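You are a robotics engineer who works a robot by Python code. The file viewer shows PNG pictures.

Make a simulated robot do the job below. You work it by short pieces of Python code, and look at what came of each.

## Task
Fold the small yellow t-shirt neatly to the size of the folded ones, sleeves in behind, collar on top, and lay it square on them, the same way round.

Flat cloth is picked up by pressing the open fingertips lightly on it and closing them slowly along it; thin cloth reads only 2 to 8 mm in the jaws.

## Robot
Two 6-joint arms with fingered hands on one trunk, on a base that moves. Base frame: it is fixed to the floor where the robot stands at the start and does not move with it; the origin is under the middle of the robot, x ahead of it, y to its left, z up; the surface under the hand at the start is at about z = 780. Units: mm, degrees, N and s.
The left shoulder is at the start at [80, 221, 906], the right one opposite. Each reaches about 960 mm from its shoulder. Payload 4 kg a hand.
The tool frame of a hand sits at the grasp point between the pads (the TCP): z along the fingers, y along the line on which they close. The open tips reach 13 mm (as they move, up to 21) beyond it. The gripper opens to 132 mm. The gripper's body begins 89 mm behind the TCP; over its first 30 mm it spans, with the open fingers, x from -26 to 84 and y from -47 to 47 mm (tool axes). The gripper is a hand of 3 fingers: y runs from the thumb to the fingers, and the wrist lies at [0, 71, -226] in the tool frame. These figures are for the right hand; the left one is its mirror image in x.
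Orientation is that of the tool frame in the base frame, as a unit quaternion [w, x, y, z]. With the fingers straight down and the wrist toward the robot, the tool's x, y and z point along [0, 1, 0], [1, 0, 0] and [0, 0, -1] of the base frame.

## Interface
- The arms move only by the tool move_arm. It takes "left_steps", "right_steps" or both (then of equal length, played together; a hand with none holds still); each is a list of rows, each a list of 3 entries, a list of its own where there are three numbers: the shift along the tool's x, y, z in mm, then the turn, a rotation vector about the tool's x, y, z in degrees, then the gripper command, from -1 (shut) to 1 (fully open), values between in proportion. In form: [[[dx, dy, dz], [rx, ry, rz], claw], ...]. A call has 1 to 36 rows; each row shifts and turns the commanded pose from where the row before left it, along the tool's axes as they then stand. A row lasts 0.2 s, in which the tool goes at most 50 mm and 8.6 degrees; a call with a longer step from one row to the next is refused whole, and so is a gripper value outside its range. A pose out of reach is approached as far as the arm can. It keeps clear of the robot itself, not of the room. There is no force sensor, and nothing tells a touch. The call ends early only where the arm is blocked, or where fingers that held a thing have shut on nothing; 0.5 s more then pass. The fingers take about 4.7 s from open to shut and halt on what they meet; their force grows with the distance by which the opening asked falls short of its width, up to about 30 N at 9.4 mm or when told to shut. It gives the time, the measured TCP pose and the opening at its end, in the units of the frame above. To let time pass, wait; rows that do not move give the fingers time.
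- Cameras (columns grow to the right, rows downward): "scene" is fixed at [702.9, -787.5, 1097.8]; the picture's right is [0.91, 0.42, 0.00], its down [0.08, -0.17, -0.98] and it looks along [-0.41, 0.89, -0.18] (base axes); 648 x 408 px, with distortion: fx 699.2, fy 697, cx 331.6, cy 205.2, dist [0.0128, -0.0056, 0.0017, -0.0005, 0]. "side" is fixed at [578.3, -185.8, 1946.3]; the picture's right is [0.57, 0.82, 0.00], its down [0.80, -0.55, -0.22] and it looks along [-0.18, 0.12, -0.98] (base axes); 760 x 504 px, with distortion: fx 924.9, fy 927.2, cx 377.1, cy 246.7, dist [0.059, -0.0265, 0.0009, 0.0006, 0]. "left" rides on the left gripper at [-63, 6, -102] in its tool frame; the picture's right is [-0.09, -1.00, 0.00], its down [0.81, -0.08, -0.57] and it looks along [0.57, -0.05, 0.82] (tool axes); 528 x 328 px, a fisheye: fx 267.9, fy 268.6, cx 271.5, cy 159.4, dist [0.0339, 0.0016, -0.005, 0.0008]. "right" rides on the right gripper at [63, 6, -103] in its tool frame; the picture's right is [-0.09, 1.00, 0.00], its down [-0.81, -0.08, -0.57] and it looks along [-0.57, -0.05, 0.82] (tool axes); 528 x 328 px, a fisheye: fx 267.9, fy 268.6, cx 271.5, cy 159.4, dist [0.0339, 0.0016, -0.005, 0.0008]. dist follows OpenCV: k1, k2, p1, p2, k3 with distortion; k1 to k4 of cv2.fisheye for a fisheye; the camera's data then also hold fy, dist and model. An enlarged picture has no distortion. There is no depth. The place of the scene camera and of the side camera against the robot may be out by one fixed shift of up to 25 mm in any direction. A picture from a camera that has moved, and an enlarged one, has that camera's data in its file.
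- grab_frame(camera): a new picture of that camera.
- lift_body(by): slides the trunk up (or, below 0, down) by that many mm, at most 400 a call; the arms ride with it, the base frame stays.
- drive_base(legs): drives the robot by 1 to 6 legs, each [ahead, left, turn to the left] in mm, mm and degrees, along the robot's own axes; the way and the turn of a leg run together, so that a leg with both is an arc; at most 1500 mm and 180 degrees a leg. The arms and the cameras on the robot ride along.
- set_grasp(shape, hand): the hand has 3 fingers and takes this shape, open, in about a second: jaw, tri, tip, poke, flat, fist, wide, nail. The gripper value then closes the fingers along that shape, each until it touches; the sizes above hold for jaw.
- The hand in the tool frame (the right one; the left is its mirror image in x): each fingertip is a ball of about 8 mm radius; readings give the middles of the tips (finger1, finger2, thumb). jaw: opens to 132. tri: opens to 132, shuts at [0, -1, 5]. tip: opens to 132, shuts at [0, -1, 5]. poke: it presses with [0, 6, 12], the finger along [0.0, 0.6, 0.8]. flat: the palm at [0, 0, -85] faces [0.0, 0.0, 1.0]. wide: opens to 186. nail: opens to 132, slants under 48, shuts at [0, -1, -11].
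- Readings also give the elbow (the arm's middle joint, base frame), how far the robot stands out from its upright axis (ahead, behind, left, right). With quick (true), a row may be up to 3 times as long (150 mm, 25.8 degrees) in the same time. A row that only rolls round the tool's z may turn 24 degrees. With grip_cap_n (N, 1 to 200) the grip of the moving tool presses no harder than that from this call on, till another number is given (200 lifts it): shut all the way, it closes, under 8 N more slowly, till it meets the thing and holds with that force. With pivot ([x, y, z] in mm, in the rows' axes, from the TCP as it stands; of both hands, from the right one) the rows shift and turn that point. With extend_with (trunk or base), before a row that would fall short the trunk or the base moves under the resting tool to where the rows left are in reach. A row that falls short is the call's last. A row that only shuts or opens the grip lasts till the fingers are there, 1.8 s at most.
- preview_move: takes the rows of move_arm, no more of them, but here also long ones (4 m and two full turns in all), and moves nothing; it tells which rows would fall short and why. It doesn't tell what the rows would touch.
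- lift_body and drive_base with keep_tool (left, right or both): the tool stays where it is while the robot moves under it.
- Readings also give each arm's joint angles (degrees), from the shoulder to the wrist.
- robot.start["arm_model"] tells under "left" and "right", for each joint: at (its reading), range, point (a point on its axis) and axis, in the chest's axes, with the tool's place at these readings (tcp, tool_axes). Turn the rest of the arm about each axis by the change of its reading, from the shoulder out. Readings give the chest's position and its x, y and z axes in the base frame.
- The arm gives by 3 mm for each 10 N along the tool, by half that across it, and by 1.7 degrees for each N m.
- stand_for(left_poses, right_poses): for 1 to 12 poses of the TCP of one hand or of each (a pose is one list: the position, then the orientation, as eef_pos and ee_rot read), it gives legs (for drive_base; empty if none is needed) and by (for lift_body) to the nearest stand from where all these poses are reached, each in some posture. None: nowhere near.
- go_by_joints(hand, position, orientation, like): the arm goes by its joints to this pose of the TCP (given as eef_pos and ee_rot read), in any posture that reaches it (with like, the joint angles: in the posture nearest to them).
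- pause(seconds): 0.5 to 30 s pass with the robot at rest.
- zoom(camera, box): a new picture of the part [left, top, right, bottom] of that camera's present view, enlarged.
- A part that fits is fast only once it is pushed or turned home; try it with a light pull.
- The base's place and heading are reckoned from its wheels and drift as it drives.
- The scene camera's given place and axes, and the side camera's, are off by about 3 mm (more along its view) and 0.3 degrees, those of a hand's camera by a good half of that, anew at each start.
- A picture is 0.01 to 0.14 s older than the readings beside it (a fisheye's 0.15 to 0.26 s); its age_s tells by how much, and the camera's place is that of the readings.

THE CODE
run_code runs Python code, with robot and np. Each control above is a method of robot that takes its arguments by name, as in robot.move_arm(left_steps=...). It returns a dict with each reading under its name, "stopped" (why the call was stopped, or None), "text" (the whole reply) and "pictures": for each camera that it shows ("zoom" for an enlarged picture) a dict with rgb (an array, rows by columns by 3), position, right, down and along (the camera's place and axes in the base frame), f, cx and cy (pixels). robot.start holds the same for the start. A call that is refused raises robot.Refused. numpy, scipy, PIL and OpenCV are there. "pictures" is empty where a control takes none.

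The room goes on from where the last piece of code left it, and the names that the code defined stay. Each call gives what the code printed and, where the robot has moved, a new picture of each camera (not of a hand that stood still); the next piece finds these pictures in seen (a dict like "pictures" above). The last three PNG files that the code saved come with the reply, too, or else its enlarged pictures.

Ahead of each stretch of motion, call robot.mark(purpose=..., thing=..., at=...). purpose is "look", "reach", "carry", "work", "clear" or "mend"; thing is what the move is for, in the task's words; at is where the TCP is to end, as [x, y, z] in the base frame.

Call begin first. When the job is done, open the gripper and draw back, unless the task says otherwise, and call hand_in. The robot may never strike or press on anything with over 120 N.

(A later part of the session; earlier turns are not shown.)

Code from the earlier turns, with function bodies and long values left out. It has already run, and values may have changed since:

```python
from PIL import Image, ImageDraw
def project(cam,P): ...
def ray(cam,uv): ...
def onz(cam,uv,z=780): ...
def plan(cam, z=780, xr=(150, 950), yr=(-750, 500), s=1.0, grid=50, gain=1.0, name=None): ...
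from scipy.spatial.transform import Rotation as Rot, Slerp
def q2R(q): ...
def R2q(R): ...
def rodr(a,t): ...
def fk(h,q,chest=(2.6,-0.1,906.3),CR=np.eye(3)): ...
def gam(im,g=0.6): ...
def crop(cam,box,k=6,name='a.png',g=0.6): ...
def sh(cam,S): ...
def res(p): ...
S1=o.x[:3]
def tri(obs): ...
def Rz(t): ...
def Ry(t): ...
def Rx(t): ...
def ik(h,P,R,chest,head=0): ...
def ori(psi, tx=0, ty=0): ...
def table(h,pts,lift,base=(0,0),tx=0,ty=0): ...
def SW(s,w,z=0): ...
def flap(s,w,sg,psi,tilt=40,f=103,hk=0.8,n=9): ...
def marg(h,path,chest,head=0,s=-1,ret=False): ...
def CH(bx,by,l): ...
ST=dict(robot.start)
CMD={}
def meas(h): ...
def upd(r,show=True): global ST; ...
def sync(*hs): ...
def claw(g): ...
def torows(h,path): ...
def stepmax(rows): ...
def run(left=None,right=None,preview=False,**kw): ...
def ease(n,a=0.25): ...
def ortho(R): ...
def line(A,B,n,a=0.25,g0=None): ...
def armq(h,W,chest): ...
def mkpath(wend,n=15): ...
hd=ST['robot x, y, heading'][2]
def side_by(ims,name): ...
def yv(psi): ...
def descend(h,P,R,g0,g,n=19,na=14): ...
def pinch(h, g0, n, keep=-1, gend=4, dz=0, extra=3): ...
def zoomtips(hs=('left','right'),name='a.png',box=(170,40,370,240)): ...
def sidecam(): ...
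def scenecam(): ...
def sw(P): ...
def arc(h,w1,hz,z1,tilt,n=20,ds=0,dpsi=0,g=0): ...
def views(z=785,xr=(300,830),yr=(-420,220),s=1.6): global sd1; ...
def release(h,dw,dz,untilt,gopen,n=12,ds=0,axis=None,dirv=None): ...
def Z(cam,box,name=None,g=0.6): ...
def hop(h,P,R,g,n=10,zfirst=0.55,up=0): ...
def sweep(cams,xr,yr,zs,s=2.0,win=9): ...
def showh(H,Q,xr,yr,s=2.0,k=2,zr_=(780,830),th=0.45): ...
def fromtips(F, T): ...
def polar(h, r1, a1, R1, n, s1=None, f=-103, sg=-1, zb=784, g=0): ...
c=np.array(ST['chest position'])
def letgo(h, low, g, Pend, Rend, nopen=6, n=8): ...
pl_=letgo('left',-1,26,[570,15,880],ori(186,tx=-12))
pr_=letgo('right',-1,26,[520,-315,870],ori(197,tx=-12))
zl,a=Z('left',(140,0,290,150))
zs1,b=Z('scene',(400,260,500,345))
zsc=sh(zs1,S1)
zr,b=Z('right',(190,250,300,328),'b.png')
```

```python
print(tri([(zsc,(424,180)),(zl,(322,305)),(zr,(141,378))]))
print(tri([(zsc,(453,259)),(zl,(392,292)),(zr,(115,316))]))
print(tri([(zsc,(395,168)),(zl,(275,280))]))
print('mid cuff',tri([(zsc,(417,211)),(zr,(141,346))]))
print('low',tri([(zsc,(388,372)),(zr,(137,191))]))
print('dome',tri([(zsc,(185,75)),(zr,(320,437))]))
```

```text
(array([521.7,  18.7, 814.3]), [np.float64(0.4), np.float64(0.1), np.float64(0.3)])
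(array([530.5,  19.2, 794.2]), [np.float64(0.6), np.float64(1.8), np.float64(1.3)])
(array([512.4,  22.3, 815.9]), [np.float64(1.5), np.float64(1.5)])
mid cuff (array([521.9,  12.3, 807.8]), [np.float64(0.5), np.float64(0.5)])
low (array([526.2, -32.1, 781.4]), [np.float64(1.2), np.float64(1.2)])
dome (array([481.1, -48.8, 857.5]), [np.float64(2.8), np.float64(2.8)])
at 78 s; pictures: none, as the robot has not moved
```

```python
T=np.array([546,27,805.]); F=np.array([499,24,812.])
Pg,Rg,gg=fromtips(F,T); print(Pg,gg,Rg[:,2].round(2))
pl_=hop('left',Pg,Rg,gg,n=9)
k=6
for i in range(k):
    t=(i+1)/k; g=gg+(4-gg)*t
    pl_.append((Pg-Rg[:,1]*(gg-g)/2*0.3,Rg,g if g>=13 else 0))
pl_+= [pl_[-1]]*3
robot.mark(purpose='mend',thing='upper corner of the near cuff',at=pl_[-1][0].round(0).tolist())
r=run(left=pl_)
zoomtips(hs=('left',),box=(150,10,390,250))
Z('right',(190,250,300,328),'b.png');
```

```text
[522.8  25.5 813. ] 31.213023428469654 [-0.2 -0.  -1. ]
t 83.2 stopped None chest [102.2, -100.3, 1456.4] base [101.4, -99.1, 0.3]
left [527.   25.6 810.8] gap 6.2 tips [[-12.6, 6.9, 3.5], [12.0, 2.0, 1.0], [-0.3, -1.0, -2.4]] q [-17.3, -7.9, 0.0, 98.5, -11.6, -62.2, -156.4]  err [ 0.2 -0.2 -1.5] 0.1 deg
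right [ 520.8 -315.   870.2] gap 26.7 tips [[12.4, 20.9, 5.4], [-12.3, 20.2, 4.6], [-0.3, -22.0, 4.0]] q [2.8, -9.4, 0.0, 109.9, 12.4, -74.6, 161.0]  err [0.8 0.  0.2] 0.2 deg
at 84 s; pictures: scene, left, side, a.png, b.png
```

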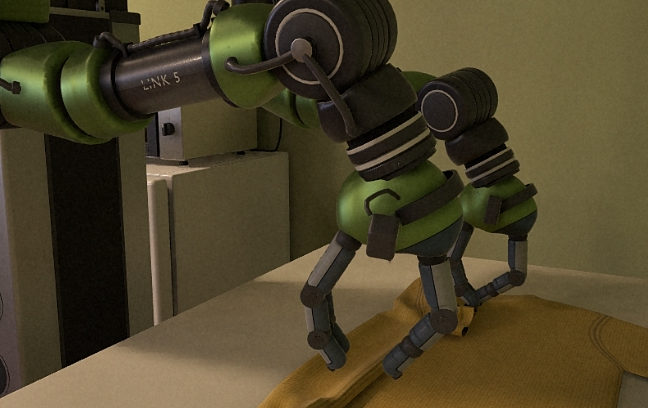

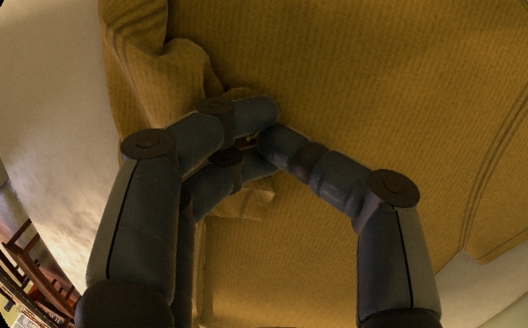

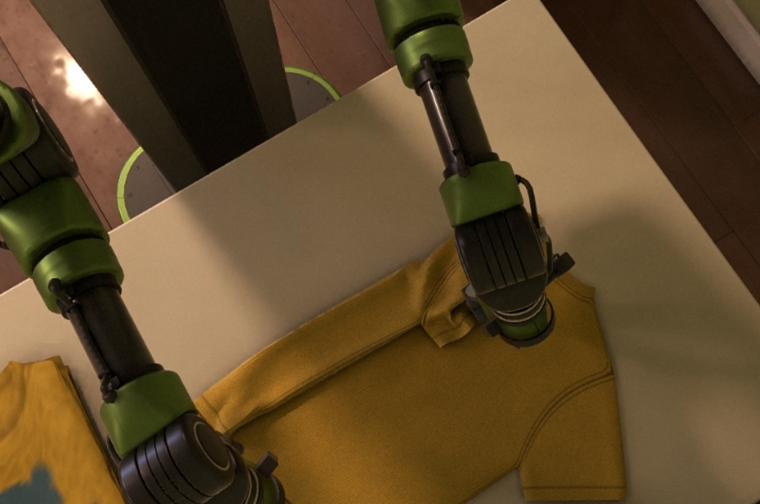

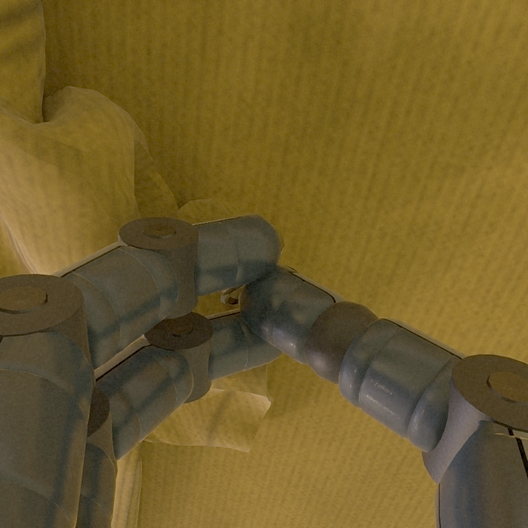

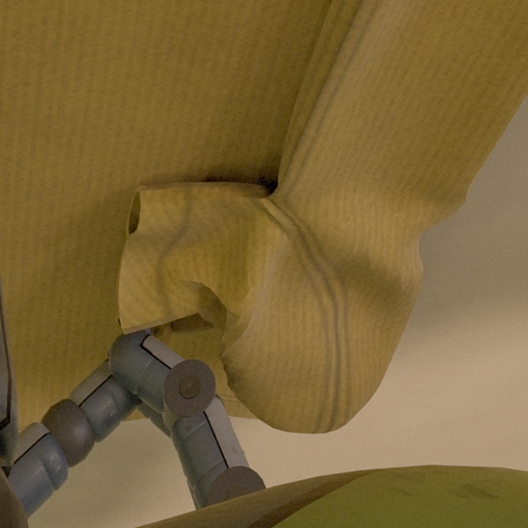

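```python
pl_=hop('left',[574,45,808],ori(184,tx=-30),0,n=9,up=8)
robot.mark(purpose='mend',thing='draw the near sleeve flat',at=[574,45,808])
r=run(left=pl_)
zoomtips(hs=('left',),box=(110,0,370,260))
Z('right',(150,230,300,328),'b.png');
sd1=sidecam(); plan(sd1,z=788,xr=(380,620),yr=(-360,180),s=2.2,grid=20,gain=1.6,name='c.png');
```

```text
t 85.8 stopped None chest [102.9, -100.3, 1456.4] base [101.4, -99.1, 0.3]
left [574.4  44.7 807.4] gap 4.3 tips [[-11.5, 6.2, 3.2], [12.0, 2.0, 1.0], [0.7, -1.1, -1.6]] q [-10.6, 11.4, 0.0, 75.4, -4.5, -77.0, -165.9]  err [ 0.4 -0.3 -0.6] 0.4 deg
right [ 520.7 -315.   870.2] gap 26.7 tips [[12.4, 20.9, 5.4], [-12.3, 20.2, 4.6], [-0.3, -22.0, 4.0]] q [2.8, -9.5, 0.0, 110.1, 12.4, -74.6, 161.0]  err [0.7 0.  0.2] 0.2 deg
at 86 s; pictures: scene, left, side, a.png, b.png, c.png
```

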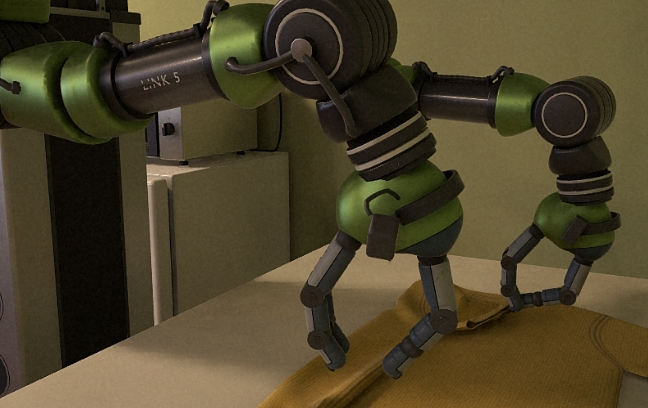

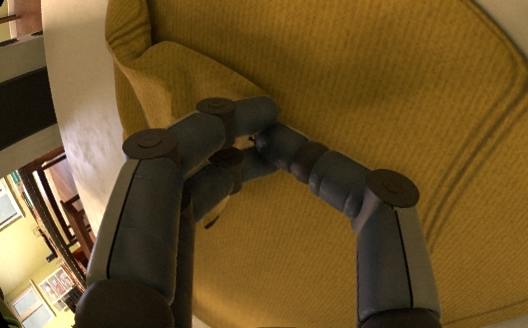

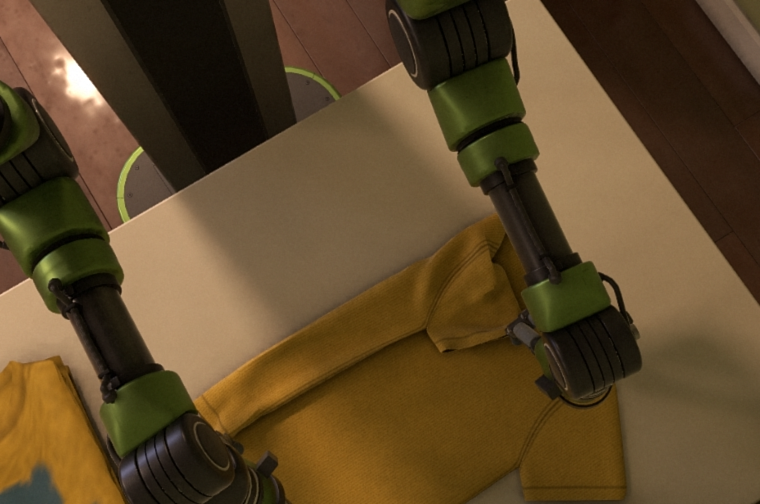

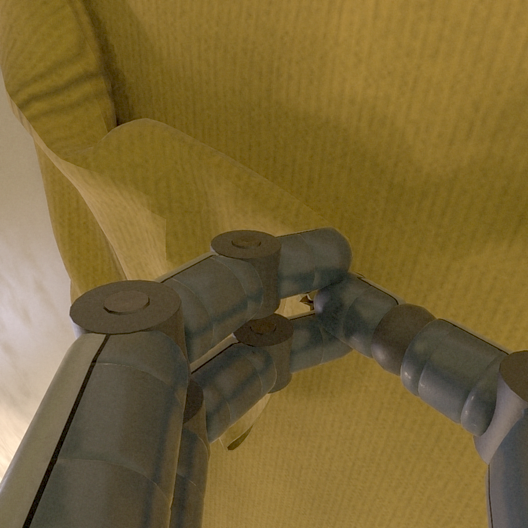

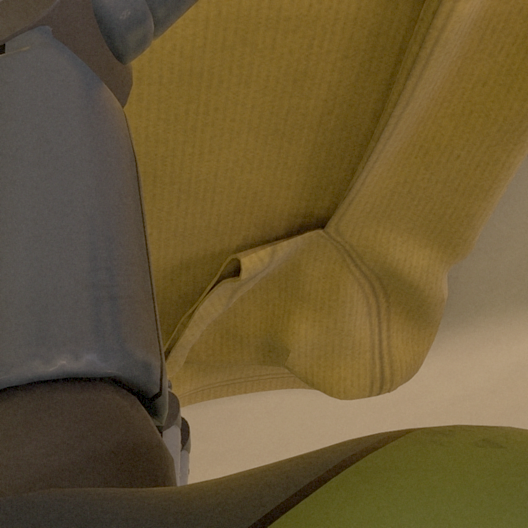

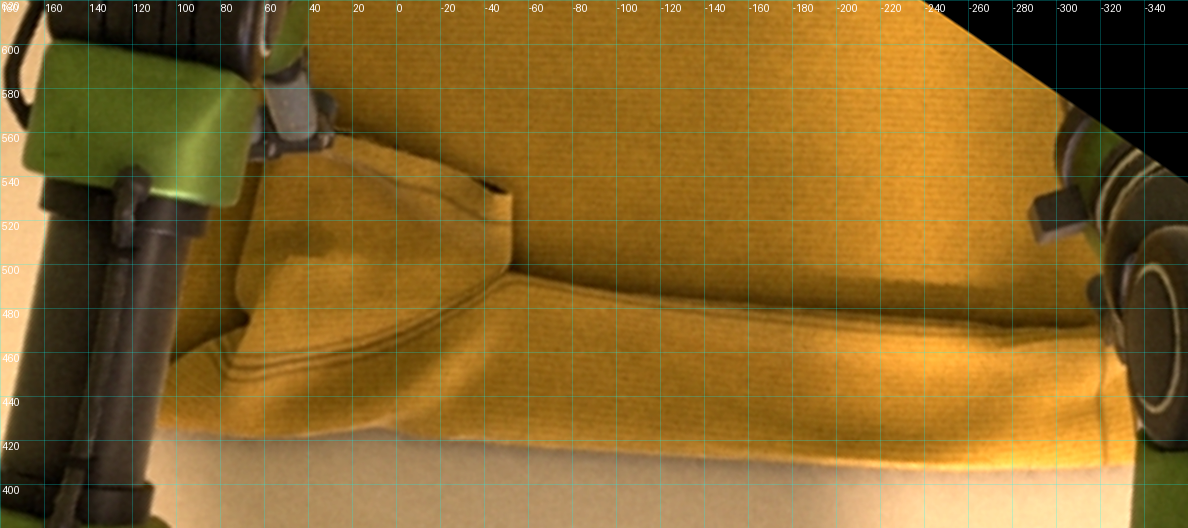

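```python
pl_=letgo('left',-1,24,[752,9,852],ori(182),nopen=5,n=13)
pr_=[(CMD['right'][0],CMD['right'][1],26)]*3+line((*CMD['right'],26),([660,-320,850],ori(195),26),15)
c=np.array(ST['chest position'])
for h,p in (('left',pl_),('right',pr_)): print(marg(h,[x[:2] for x in p],c,hd),stepmax(torows(h,p)))
print(robot.preview_move(left_steps=torows('left',pl_),right_steps=torows('right',pr_))['text'])
print(marg('left',[([758,9,793],ori(182))],c,hd,ret=True))
```

```text
6.137492014199893 (np.float64(26.7), np.float64(3.3))
11.081493481960734 (np.float64(12.6), np.float64(1.1))
every row is in reach
left fingertips at the last pose, as now bent (base frame): [[746.0, 20.0, 849.0], [750.0, -4.0, 851.0], [753.0, 8.0, 853.0]]
right fingertips at the last pose, as now bent (base frame): [[643.0, -337.0, 846.0], [637.0, -314.0, 846.0], [681.0, -314.0, 847.0]]
(np.float64(15.555262960184223), array([[ -13. ,   25.6,    0. ,   50.6,  -15.4,  -38.1, -156.4]]))
at 86 s; pictures: scene, side
```

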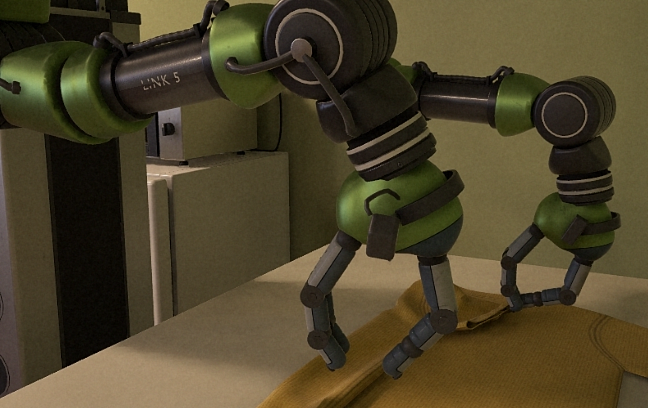

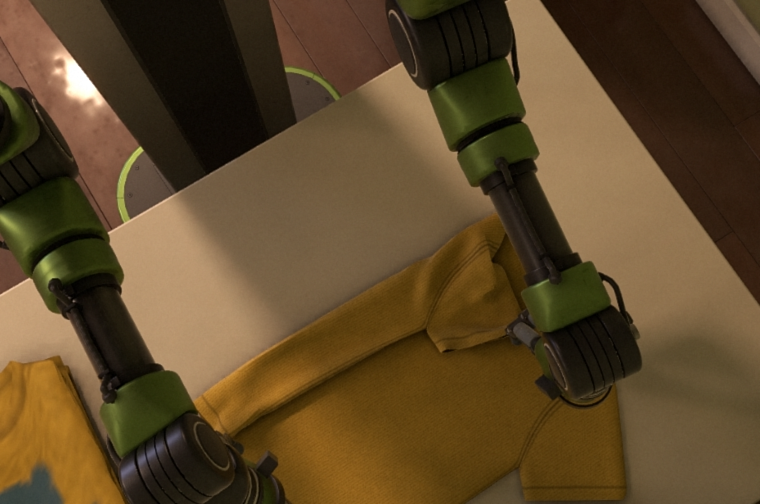

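```python
robot.mark(purpose='reach',thing='far sleeve and far hem corner of the small yellow t-shirt',at=[752,9,852])
r=run(left=pl_,right=pr_)
a=plan(seen['left'],z=783,xr=(660,820),yr=(-100,80),s=3.5,grid=20,gain=1.6); b=plan(seen['right'],z=783,xr=(580,740),yr=(-380,-220),s=3.5,grid=20,gain=1.6); side_by([a,b],'b.png')
sd1=sidecam(); plan(sd1,z=786,xr=(380,830),yr=(-380,200),s=1.8,grid=20,gain=1.6,name='a.png');
```

```text
t 89.8 stopped None chest [103.8, -100.5, 1456.4] base [101.4, -99.1, 0.3]
left [752.1   8.8 851.6] gap 24.0 tips [[-11.9, 20.2, 5.3], [12.4, 19.6, 5.1], [0.1, -20.9, 3.8]] q [-13.2, 21.0, 0.0, 68.4, -12.7, -50.6, -160.6]  err [ 0.1 -0.2 -0.4] 0.4 deg
right [ 660.3 -320.2  850.2] gap 26.7 tips [[12.4, 20.9, 5.4], [-12.3, 20.2, 4.6], [-0.3, -22.0, 4.0]] q [2.5, 4.2, 0.0, 90.8, 12.9, -57.0, 159.3]  err [ 0.3 -0.2  0.2] 0.2 deg
at 90 s; pictures: scene, right, left, side, b.png, a.png
```

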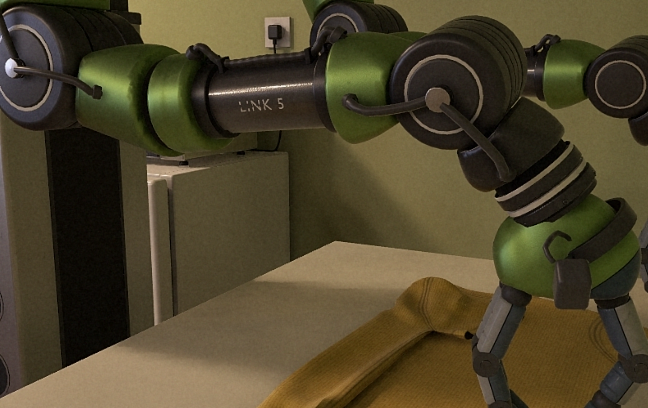

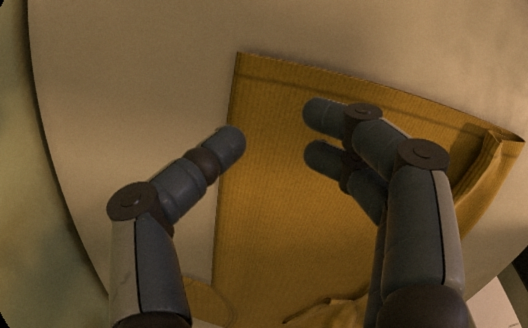

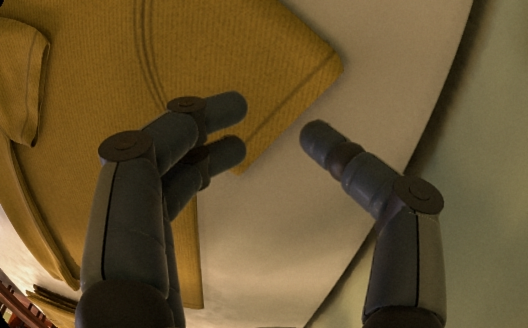

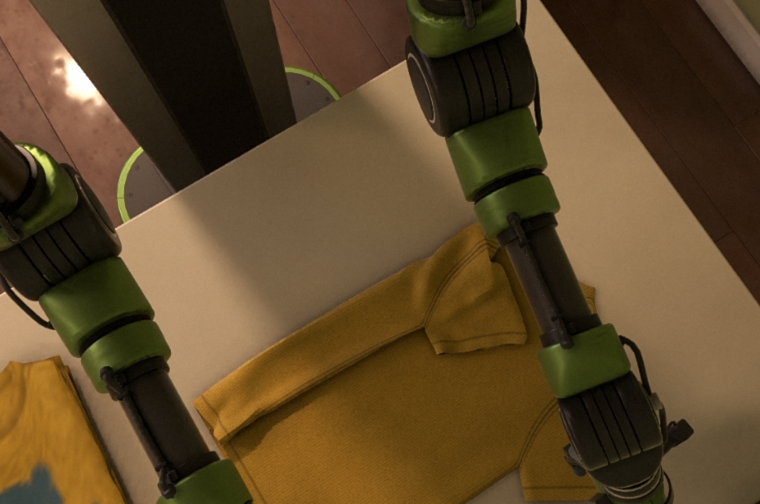

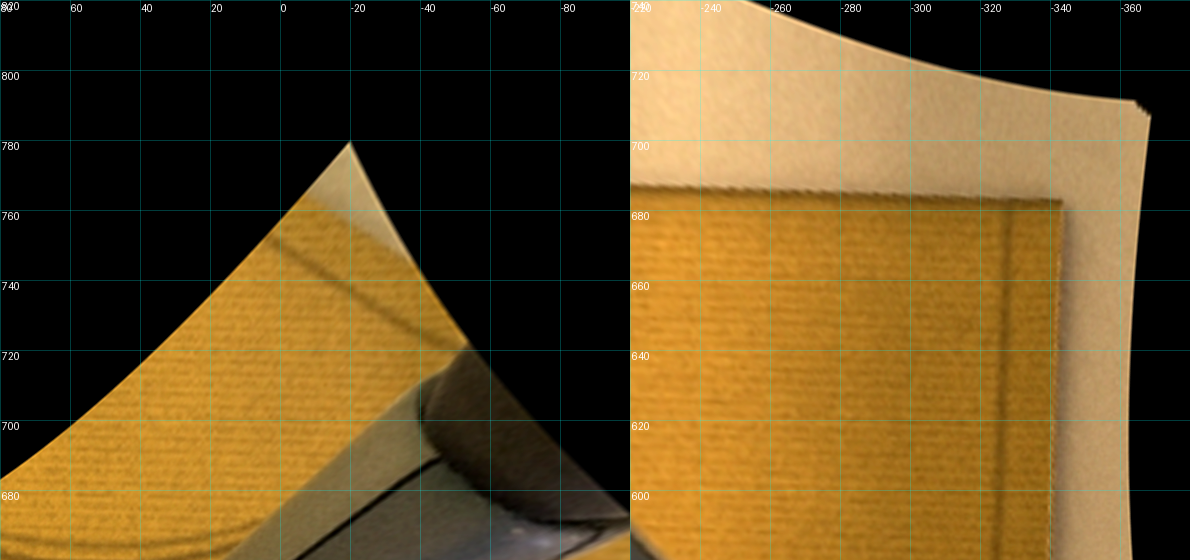

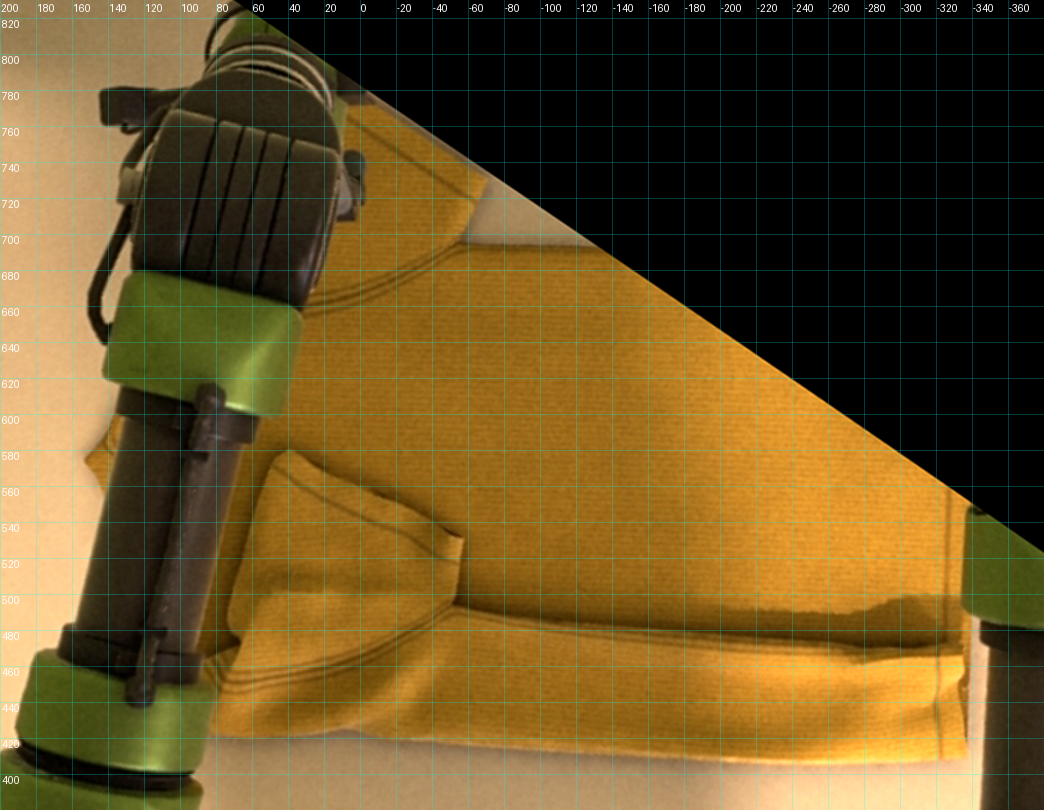

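```python
def G(cam): return robot.grab_frame(camera=cam)['pictures'][cam]
cl,cr=G('left'),G('right')
a=plan(cl,z=783,xr=(660,820),yr=(-100,80),s=3.5,grid=20,gain=1.6); b=plan(cr,z=783,xr=(580,740),yr=(-380,-220),s=3.5,grid=20,gain=1.6); side_by([a,b],'b.png')
```

```text
at 90 s; pictures: b.png
```

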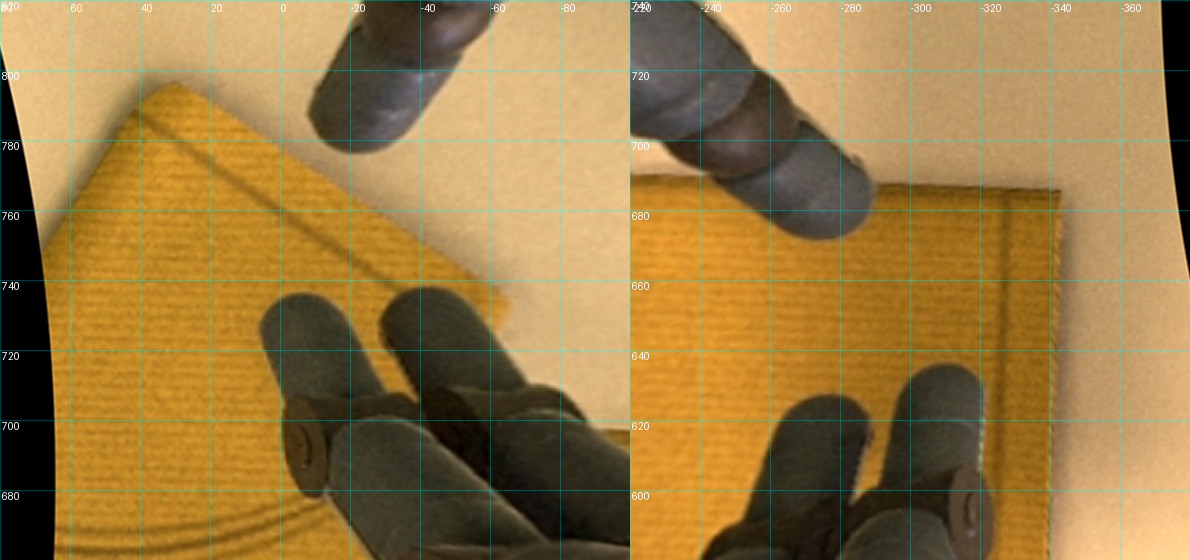

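```python
ZP=793.3; g0=24
RL=ori(180); RR=ori(195)
PL=np.array([783,17,ZP])+yv(180)*(g0/2+8.7); PR=np.array([682.5,-312,ZP])+yv(195)*(26/2+8.7)
def down(h,P,R,g,n=8):
    Pa,Ra=CMD[h]; sl=Slerp([0,1],Rot.from_matrix([Ra,R])); out=[]
    for t in ease(n,0.35):
        kx=1-(1-t)**2.5
        out.append((Pa+(P-Pa)*np.array([kx,kx,t]),sl(min(kx,1)).as_matrix(),g))
    return out
def closing(P,R,g0,keep,k=5,dz=0.0,extra=3,gend=4):
    out=[]
    for i in range(k):
        t=(i+1)/k; g=g0+(gend-g0)*t
        out.append((P+keep*R[:,1]*(g0-g)/2+np.array([0,0,dz*t]),R,g if g>=13 else 0))
    return out+[out[-1]]*extra
pl_=down('left',PL,RL,g0); pl_+=[pl_[-1]]+closing(PL,RL,g0,+1)
pr_=down('right',PR,RR,26); pr_+=[pr_[-1]]+closing(PR,RR,26,+1)
robot.mark(purpose='reach',thing='pinch the far cuff and far hem corner',at=pl_[-1][0].round(0).tolist())
r=run(left=pl_,right=pr_)
zoomtips()
```

```text
t 93.6 stopped None chest [103.6, -100.4, 1456.4] base [101.4, -99.1, 0.3]
left [753.6  16.5 793.5] gap 7.8 tips [[-11.8, 7.7, 3.7], [12.2, 2.0, 1.5], [0.4, -1.8, -2.5]] q [-12.0, 23.5, 0.0, 54.6, -12.3, -39.1, -161.5]  err [ 1.3 -0.5  0.2] 0.3 deg
right [ 651.8 -320.7  793.7] gap 8.9 tips [[12.0, 6.5, 2.5], [-12.3, 7.5, 3.3], [-0.4, -4.0, -1.4]] q [2.6, 3.8, 0.0, 81.8, 14.8, -47.9, 156.3]  err [ 0.9 -0.2  0.4] 0.2 deg
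at 94 s; pictures: scene, right, left, side, a.png
```

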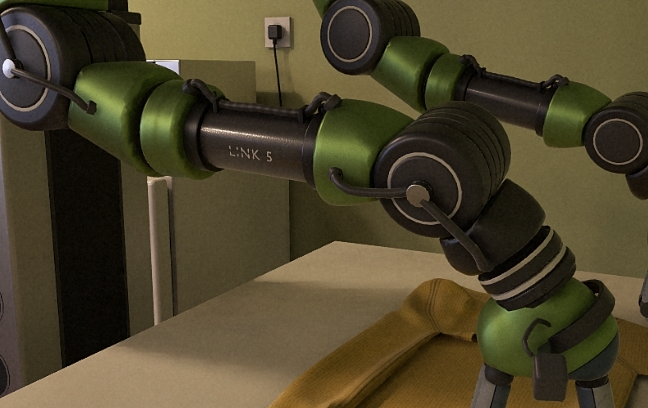

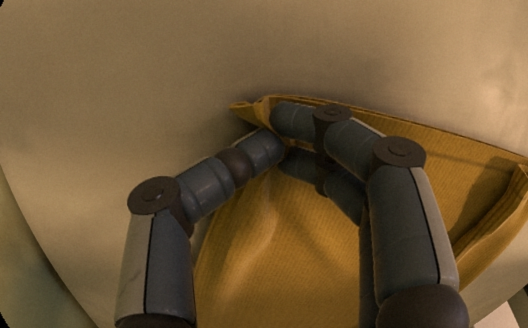

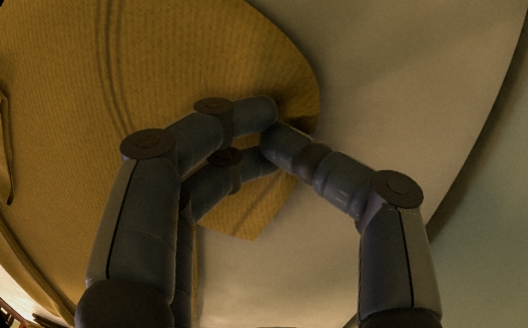

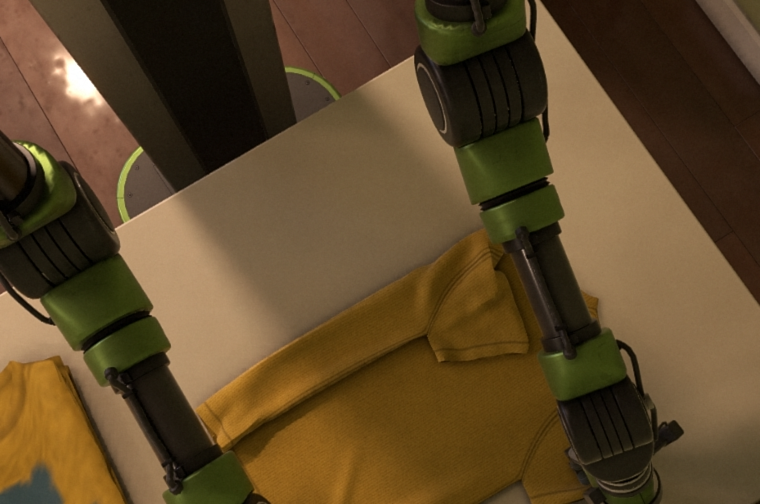

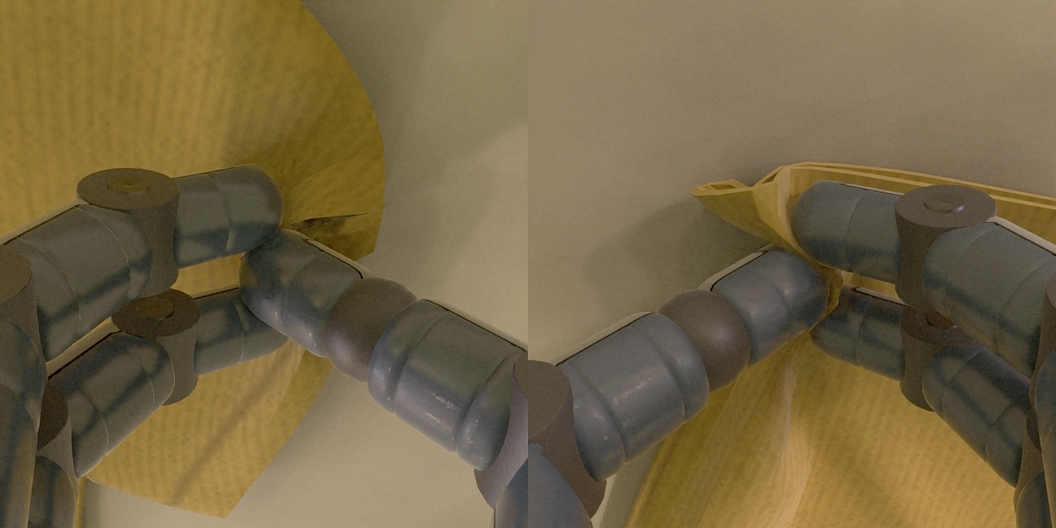

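```python
print(onz(sidecam(),[(197,408),(598,298),(523,478)],784))
C0=np.array([508.,-339.,0]); print(sw(CMD['left'][0]),sw(CMD['right'][0]))
def arc2(h,w1,hz,z1,R1,n=22,ds=0):
    P0_,R0=CMD[h]; s0,w0=sw(P0_); out=[]; sl=Slerp([0,1],Rot.from_matrix([R0,R1]))
    for t in ease(n,0.25):
        a=np.pi*t; k=(1-np.cos(a))/2; k=0.85*k+0.15*t
        out.append((SW(s0+ds*t,w0+(w1-w0)*k,P0_[2]+hz*np.sin(a)+(z1-P0_[2])*t),sl(min(t,1)).as_matrix(),0))
    return out
pl_=arc2('left',-14,112,820,ori(180,tx=42)); pr_=arc2('right',70,42,806,ori(193,tx=42),ds=-2)
c=np.array(ST['chest position'])
for h,p in (('left',pl_),('right',pr_)):
    m,qs=marg(h,[x[:2] for x in p],c,hd,ret=True); print(h,m,p[-1][0].round(0),stepmax(torows(h,p))); print(qs[::3].round(0))
print(robot.preview_move(left_steps=torows('left',pl_),right_steps=torows('right',pr_))['text'])
```

```text
[[ 418.8 -335.4  784. ]
 [ 587.4  149.7  784. ]
 [ 709.3  -56.9  784. ]]
[366.7 227.9] [ 25.  141.9]
left 10.055451820117725 [511.  28. 820.] (np.float64(23.3), np.float64(2.5))
[[ -12.   23.    0.   55.  -12.  -39. -162.]
 [ -12.   18.    0.   67.  -12.  -43. -162.]
 [ -14.    7.    0.   89.  -15.  -47. -161.]
 [ -17.   -5.    0.  106.  -20.  -45. -157.]
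 [ -22.  -18.    0.  114.  -34.  -36. -142.]
 [ -29.  -27.    0.  111.  -69.  -29. -105.]
 [ -35.  -29.    0.  100. -100.  -35.  -71.]
 [ -36.  -28.    0.   95. -108.  -38.  -62.]]
right 16.189416511928442 [ 579. -319.  806.] (np.float64(8.4), np.float64(2.5))
[[  3.   4.   0.  82.  15. -47. 156.]
 [  3.   1.   0.  86.  16. -45. 155.]
 [  3.  -5.   0.  94.  18. -40. 153.]
 [  4. -12.   0. 100.  23. -33. 148.]
 [  4. -18.   0. 101.  34. -22. 136.]
 [  4. -22.   0.  98.  74. -13.  95.]
 [  4. -22.   0.  92. 127. -16.  41.]
 [  5. -22.   0.  89. 138. -19.  30.]]
every row is in reach
left fingertips at the last pose, as now bent (base frame): [[508.0, 40.0, 811.0], [510.0, 16.0, 816.0], [511.0, 28.0, 821.0]]
right fingertips at the last pose, as now bent (base frame): [[579.0, -332.0, 803.0], [573.0, -309.0, 798.0], [581.0, -318.0, 810.0]]
at 94 s; pictures: scene, side
```

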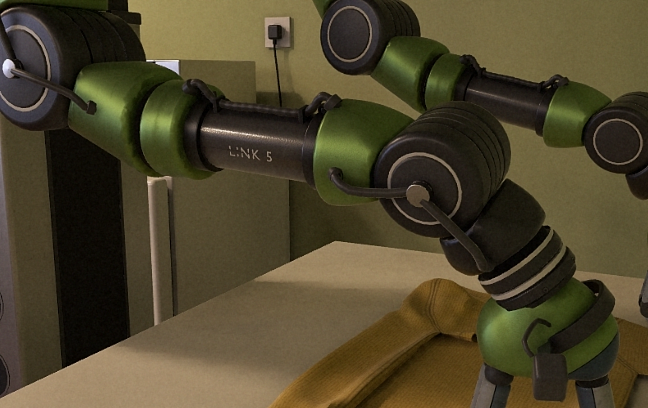

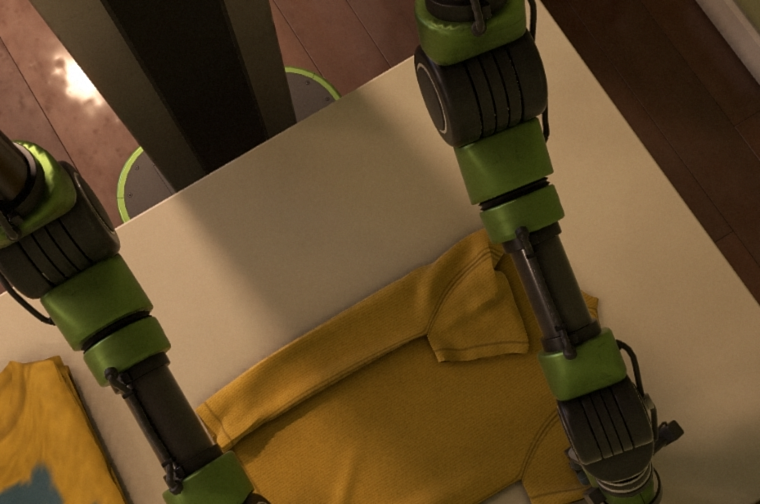

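```python
C0=np.array([511.5,-340.,0])
pl_=arc2('left',-12,108,820,ori(180,tx=42)); pr_=arc2('right',72,42,806,ori(200,tx=34),ds=-2)
for h,p in (('left',pl_),('right',pr_)):
    m,qs=marg(h,[x[:2] for x in p],c,hd,ret=True); print(h,m,p[-1][0].round(0),stepmax(torows(h,p)),np.abs(np.diff(qs,axis=0)).max(0))
robot.mark(purpose='work',thing='fold the far side and sleeve of the small yellow t-shirt in',at=pl_[-1][0].round(0).tolist())
r=run(left=pl_[:12],right=pr_[:12])
views(); zoomtips(name='c.png',box=(130,0,410,280))
```

```text
left 10.135544765277047 [516.  28. 820.] (np.float64(22.6), np.float64(2.5)) [ 2.5  4.4  0.   7.6 14.1  3.4 15.2]
right 16.216938198960918 [ 585. -319.  806.] (np.float64(8.3), np.float64(2.1)) [ 0.3  1.9  0.   2.7  9.9  2.9 10.6]
t 96.5 stopped None chest [101.2, -100.0, 1456.4] base [101.4, -99.1, 0.3]
left [612.5  23.1 914.1] gap 3.8 tips [[-12.4, 6.2, 4.3], [12.3, 1.6, 2.4], [-0.2, -1.0, -2.0]] q [-19.5, -13.6, 0.0, 111.4, -28.1, -38.7, -148.5]  err [-0.7 -0.2 -0.2] 0.4 deg
right [ 612.2 -320.1  842.7] gap 7.8 tips [[12.0, 6.5, 2.5], [-11.9, 7.0, 3.6], [-0.4, -4.0, -1.4]] q [3.8, -13.0, 0.0, 101.2, 25.6, -33.6, 142.3]  err [ 0.4 -0.3  1. ] 0.3 deg
at 98 s; pictures: scene, right, left, side, a.png, b.png, c.png
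```

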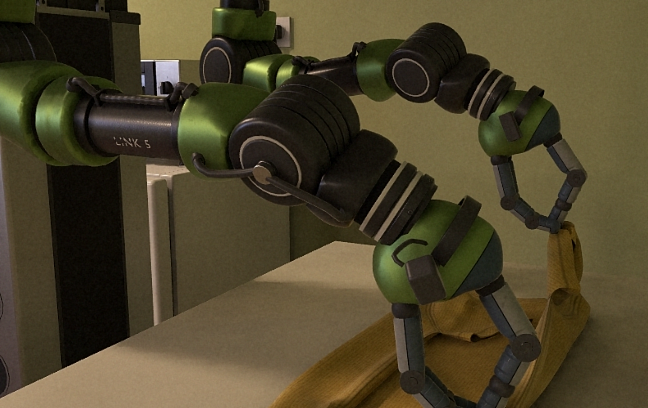

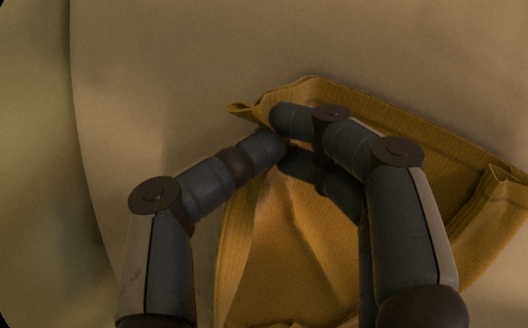

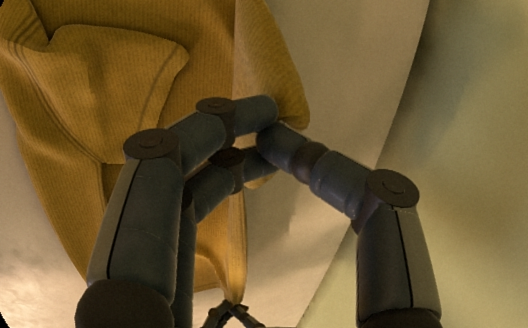

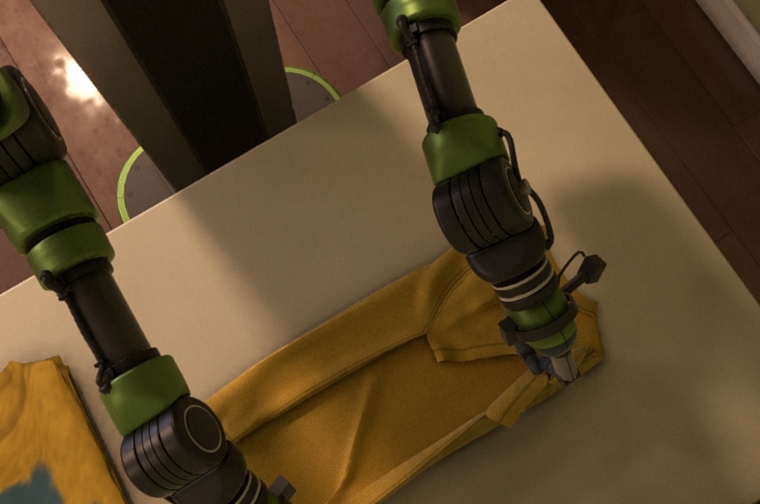

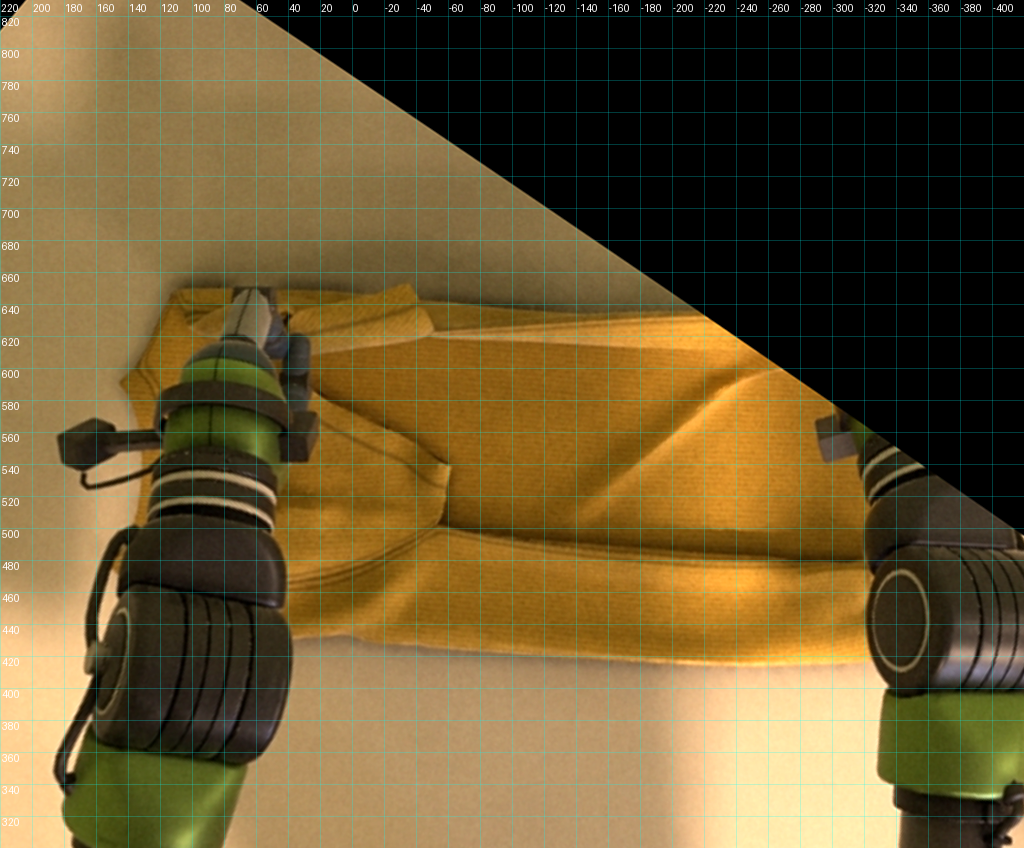

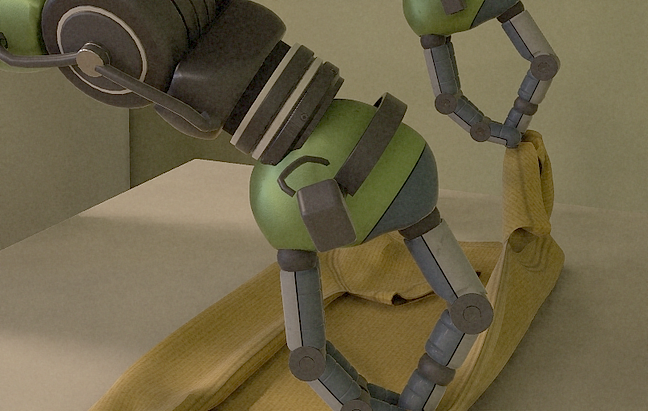

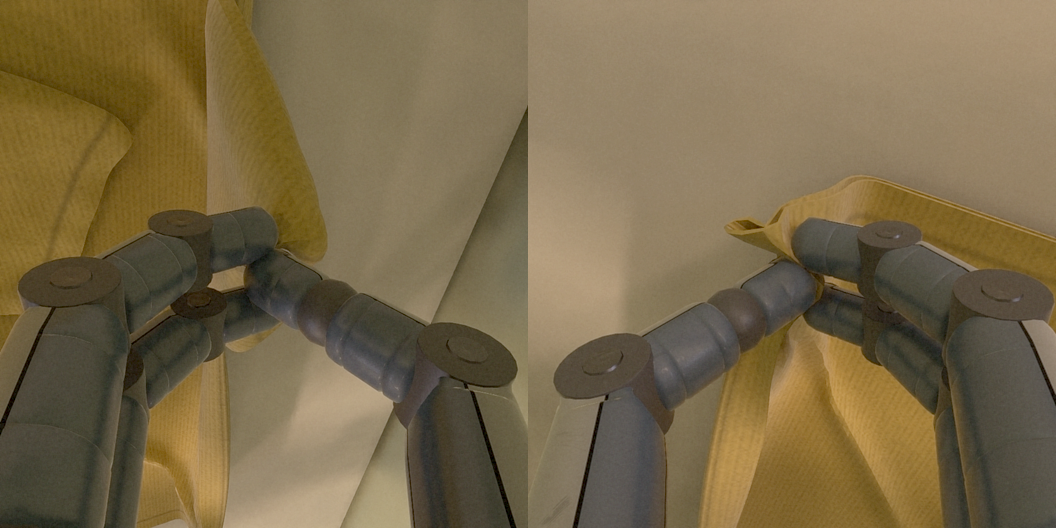

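```python
r=run(left=pl_[12:],right=pr_[12:])
views(); 
cl,cr=G('left'),G('right')
a=plan(cl,z=786,xr=(400,700),yr=(-380,180),s=1.8,grid=20,gain=1.6); b=plan(cr,z=786,xr=(400,700),yr=(-380,180),s=1.8,grid=20,gain=1.6)
def stack(ims,name):
    I=Image.new('RGB',(max(i.width for i in ims),sum(i.height for i in ims))); y=0
    for i in ims: I.paste(i,(0,y)); y+=i.height
    I.save(name)
stack([a,b],'c.png')
```

```text
t 104.0 stopped None chest [101.1, -99.9, 1456.4] base [101.4, -99.1, 0.3]
left [516.5  27.5 818.5] gap 3.2 tips [[-12.4, 6.2, 4.3], [12.3, 1.6, 2.4], [-0.2, -1.0, -2.0]] q [-35.6, -27.3, 0.0, 94.5, -108.2, -37.3, -62.1]  err [ 0.3 -0.2 -1.5] 0.2 deg
right [ 584.8 -319.6  806.7] gap 7.6 tips [[12.0, 6.5, 2.5], [-11.9, 7.0, 3.6], [-0.4, -4.0, -1.4]] q [5.8, -20.1, 0.0, 93.6, 84.5, -17.9, 78.3]  err [ 0.3 -0.2  0.7] 0.4 deg
at 104 s; pictures: scene, right, left, side, a.png, b.png, c.png
```

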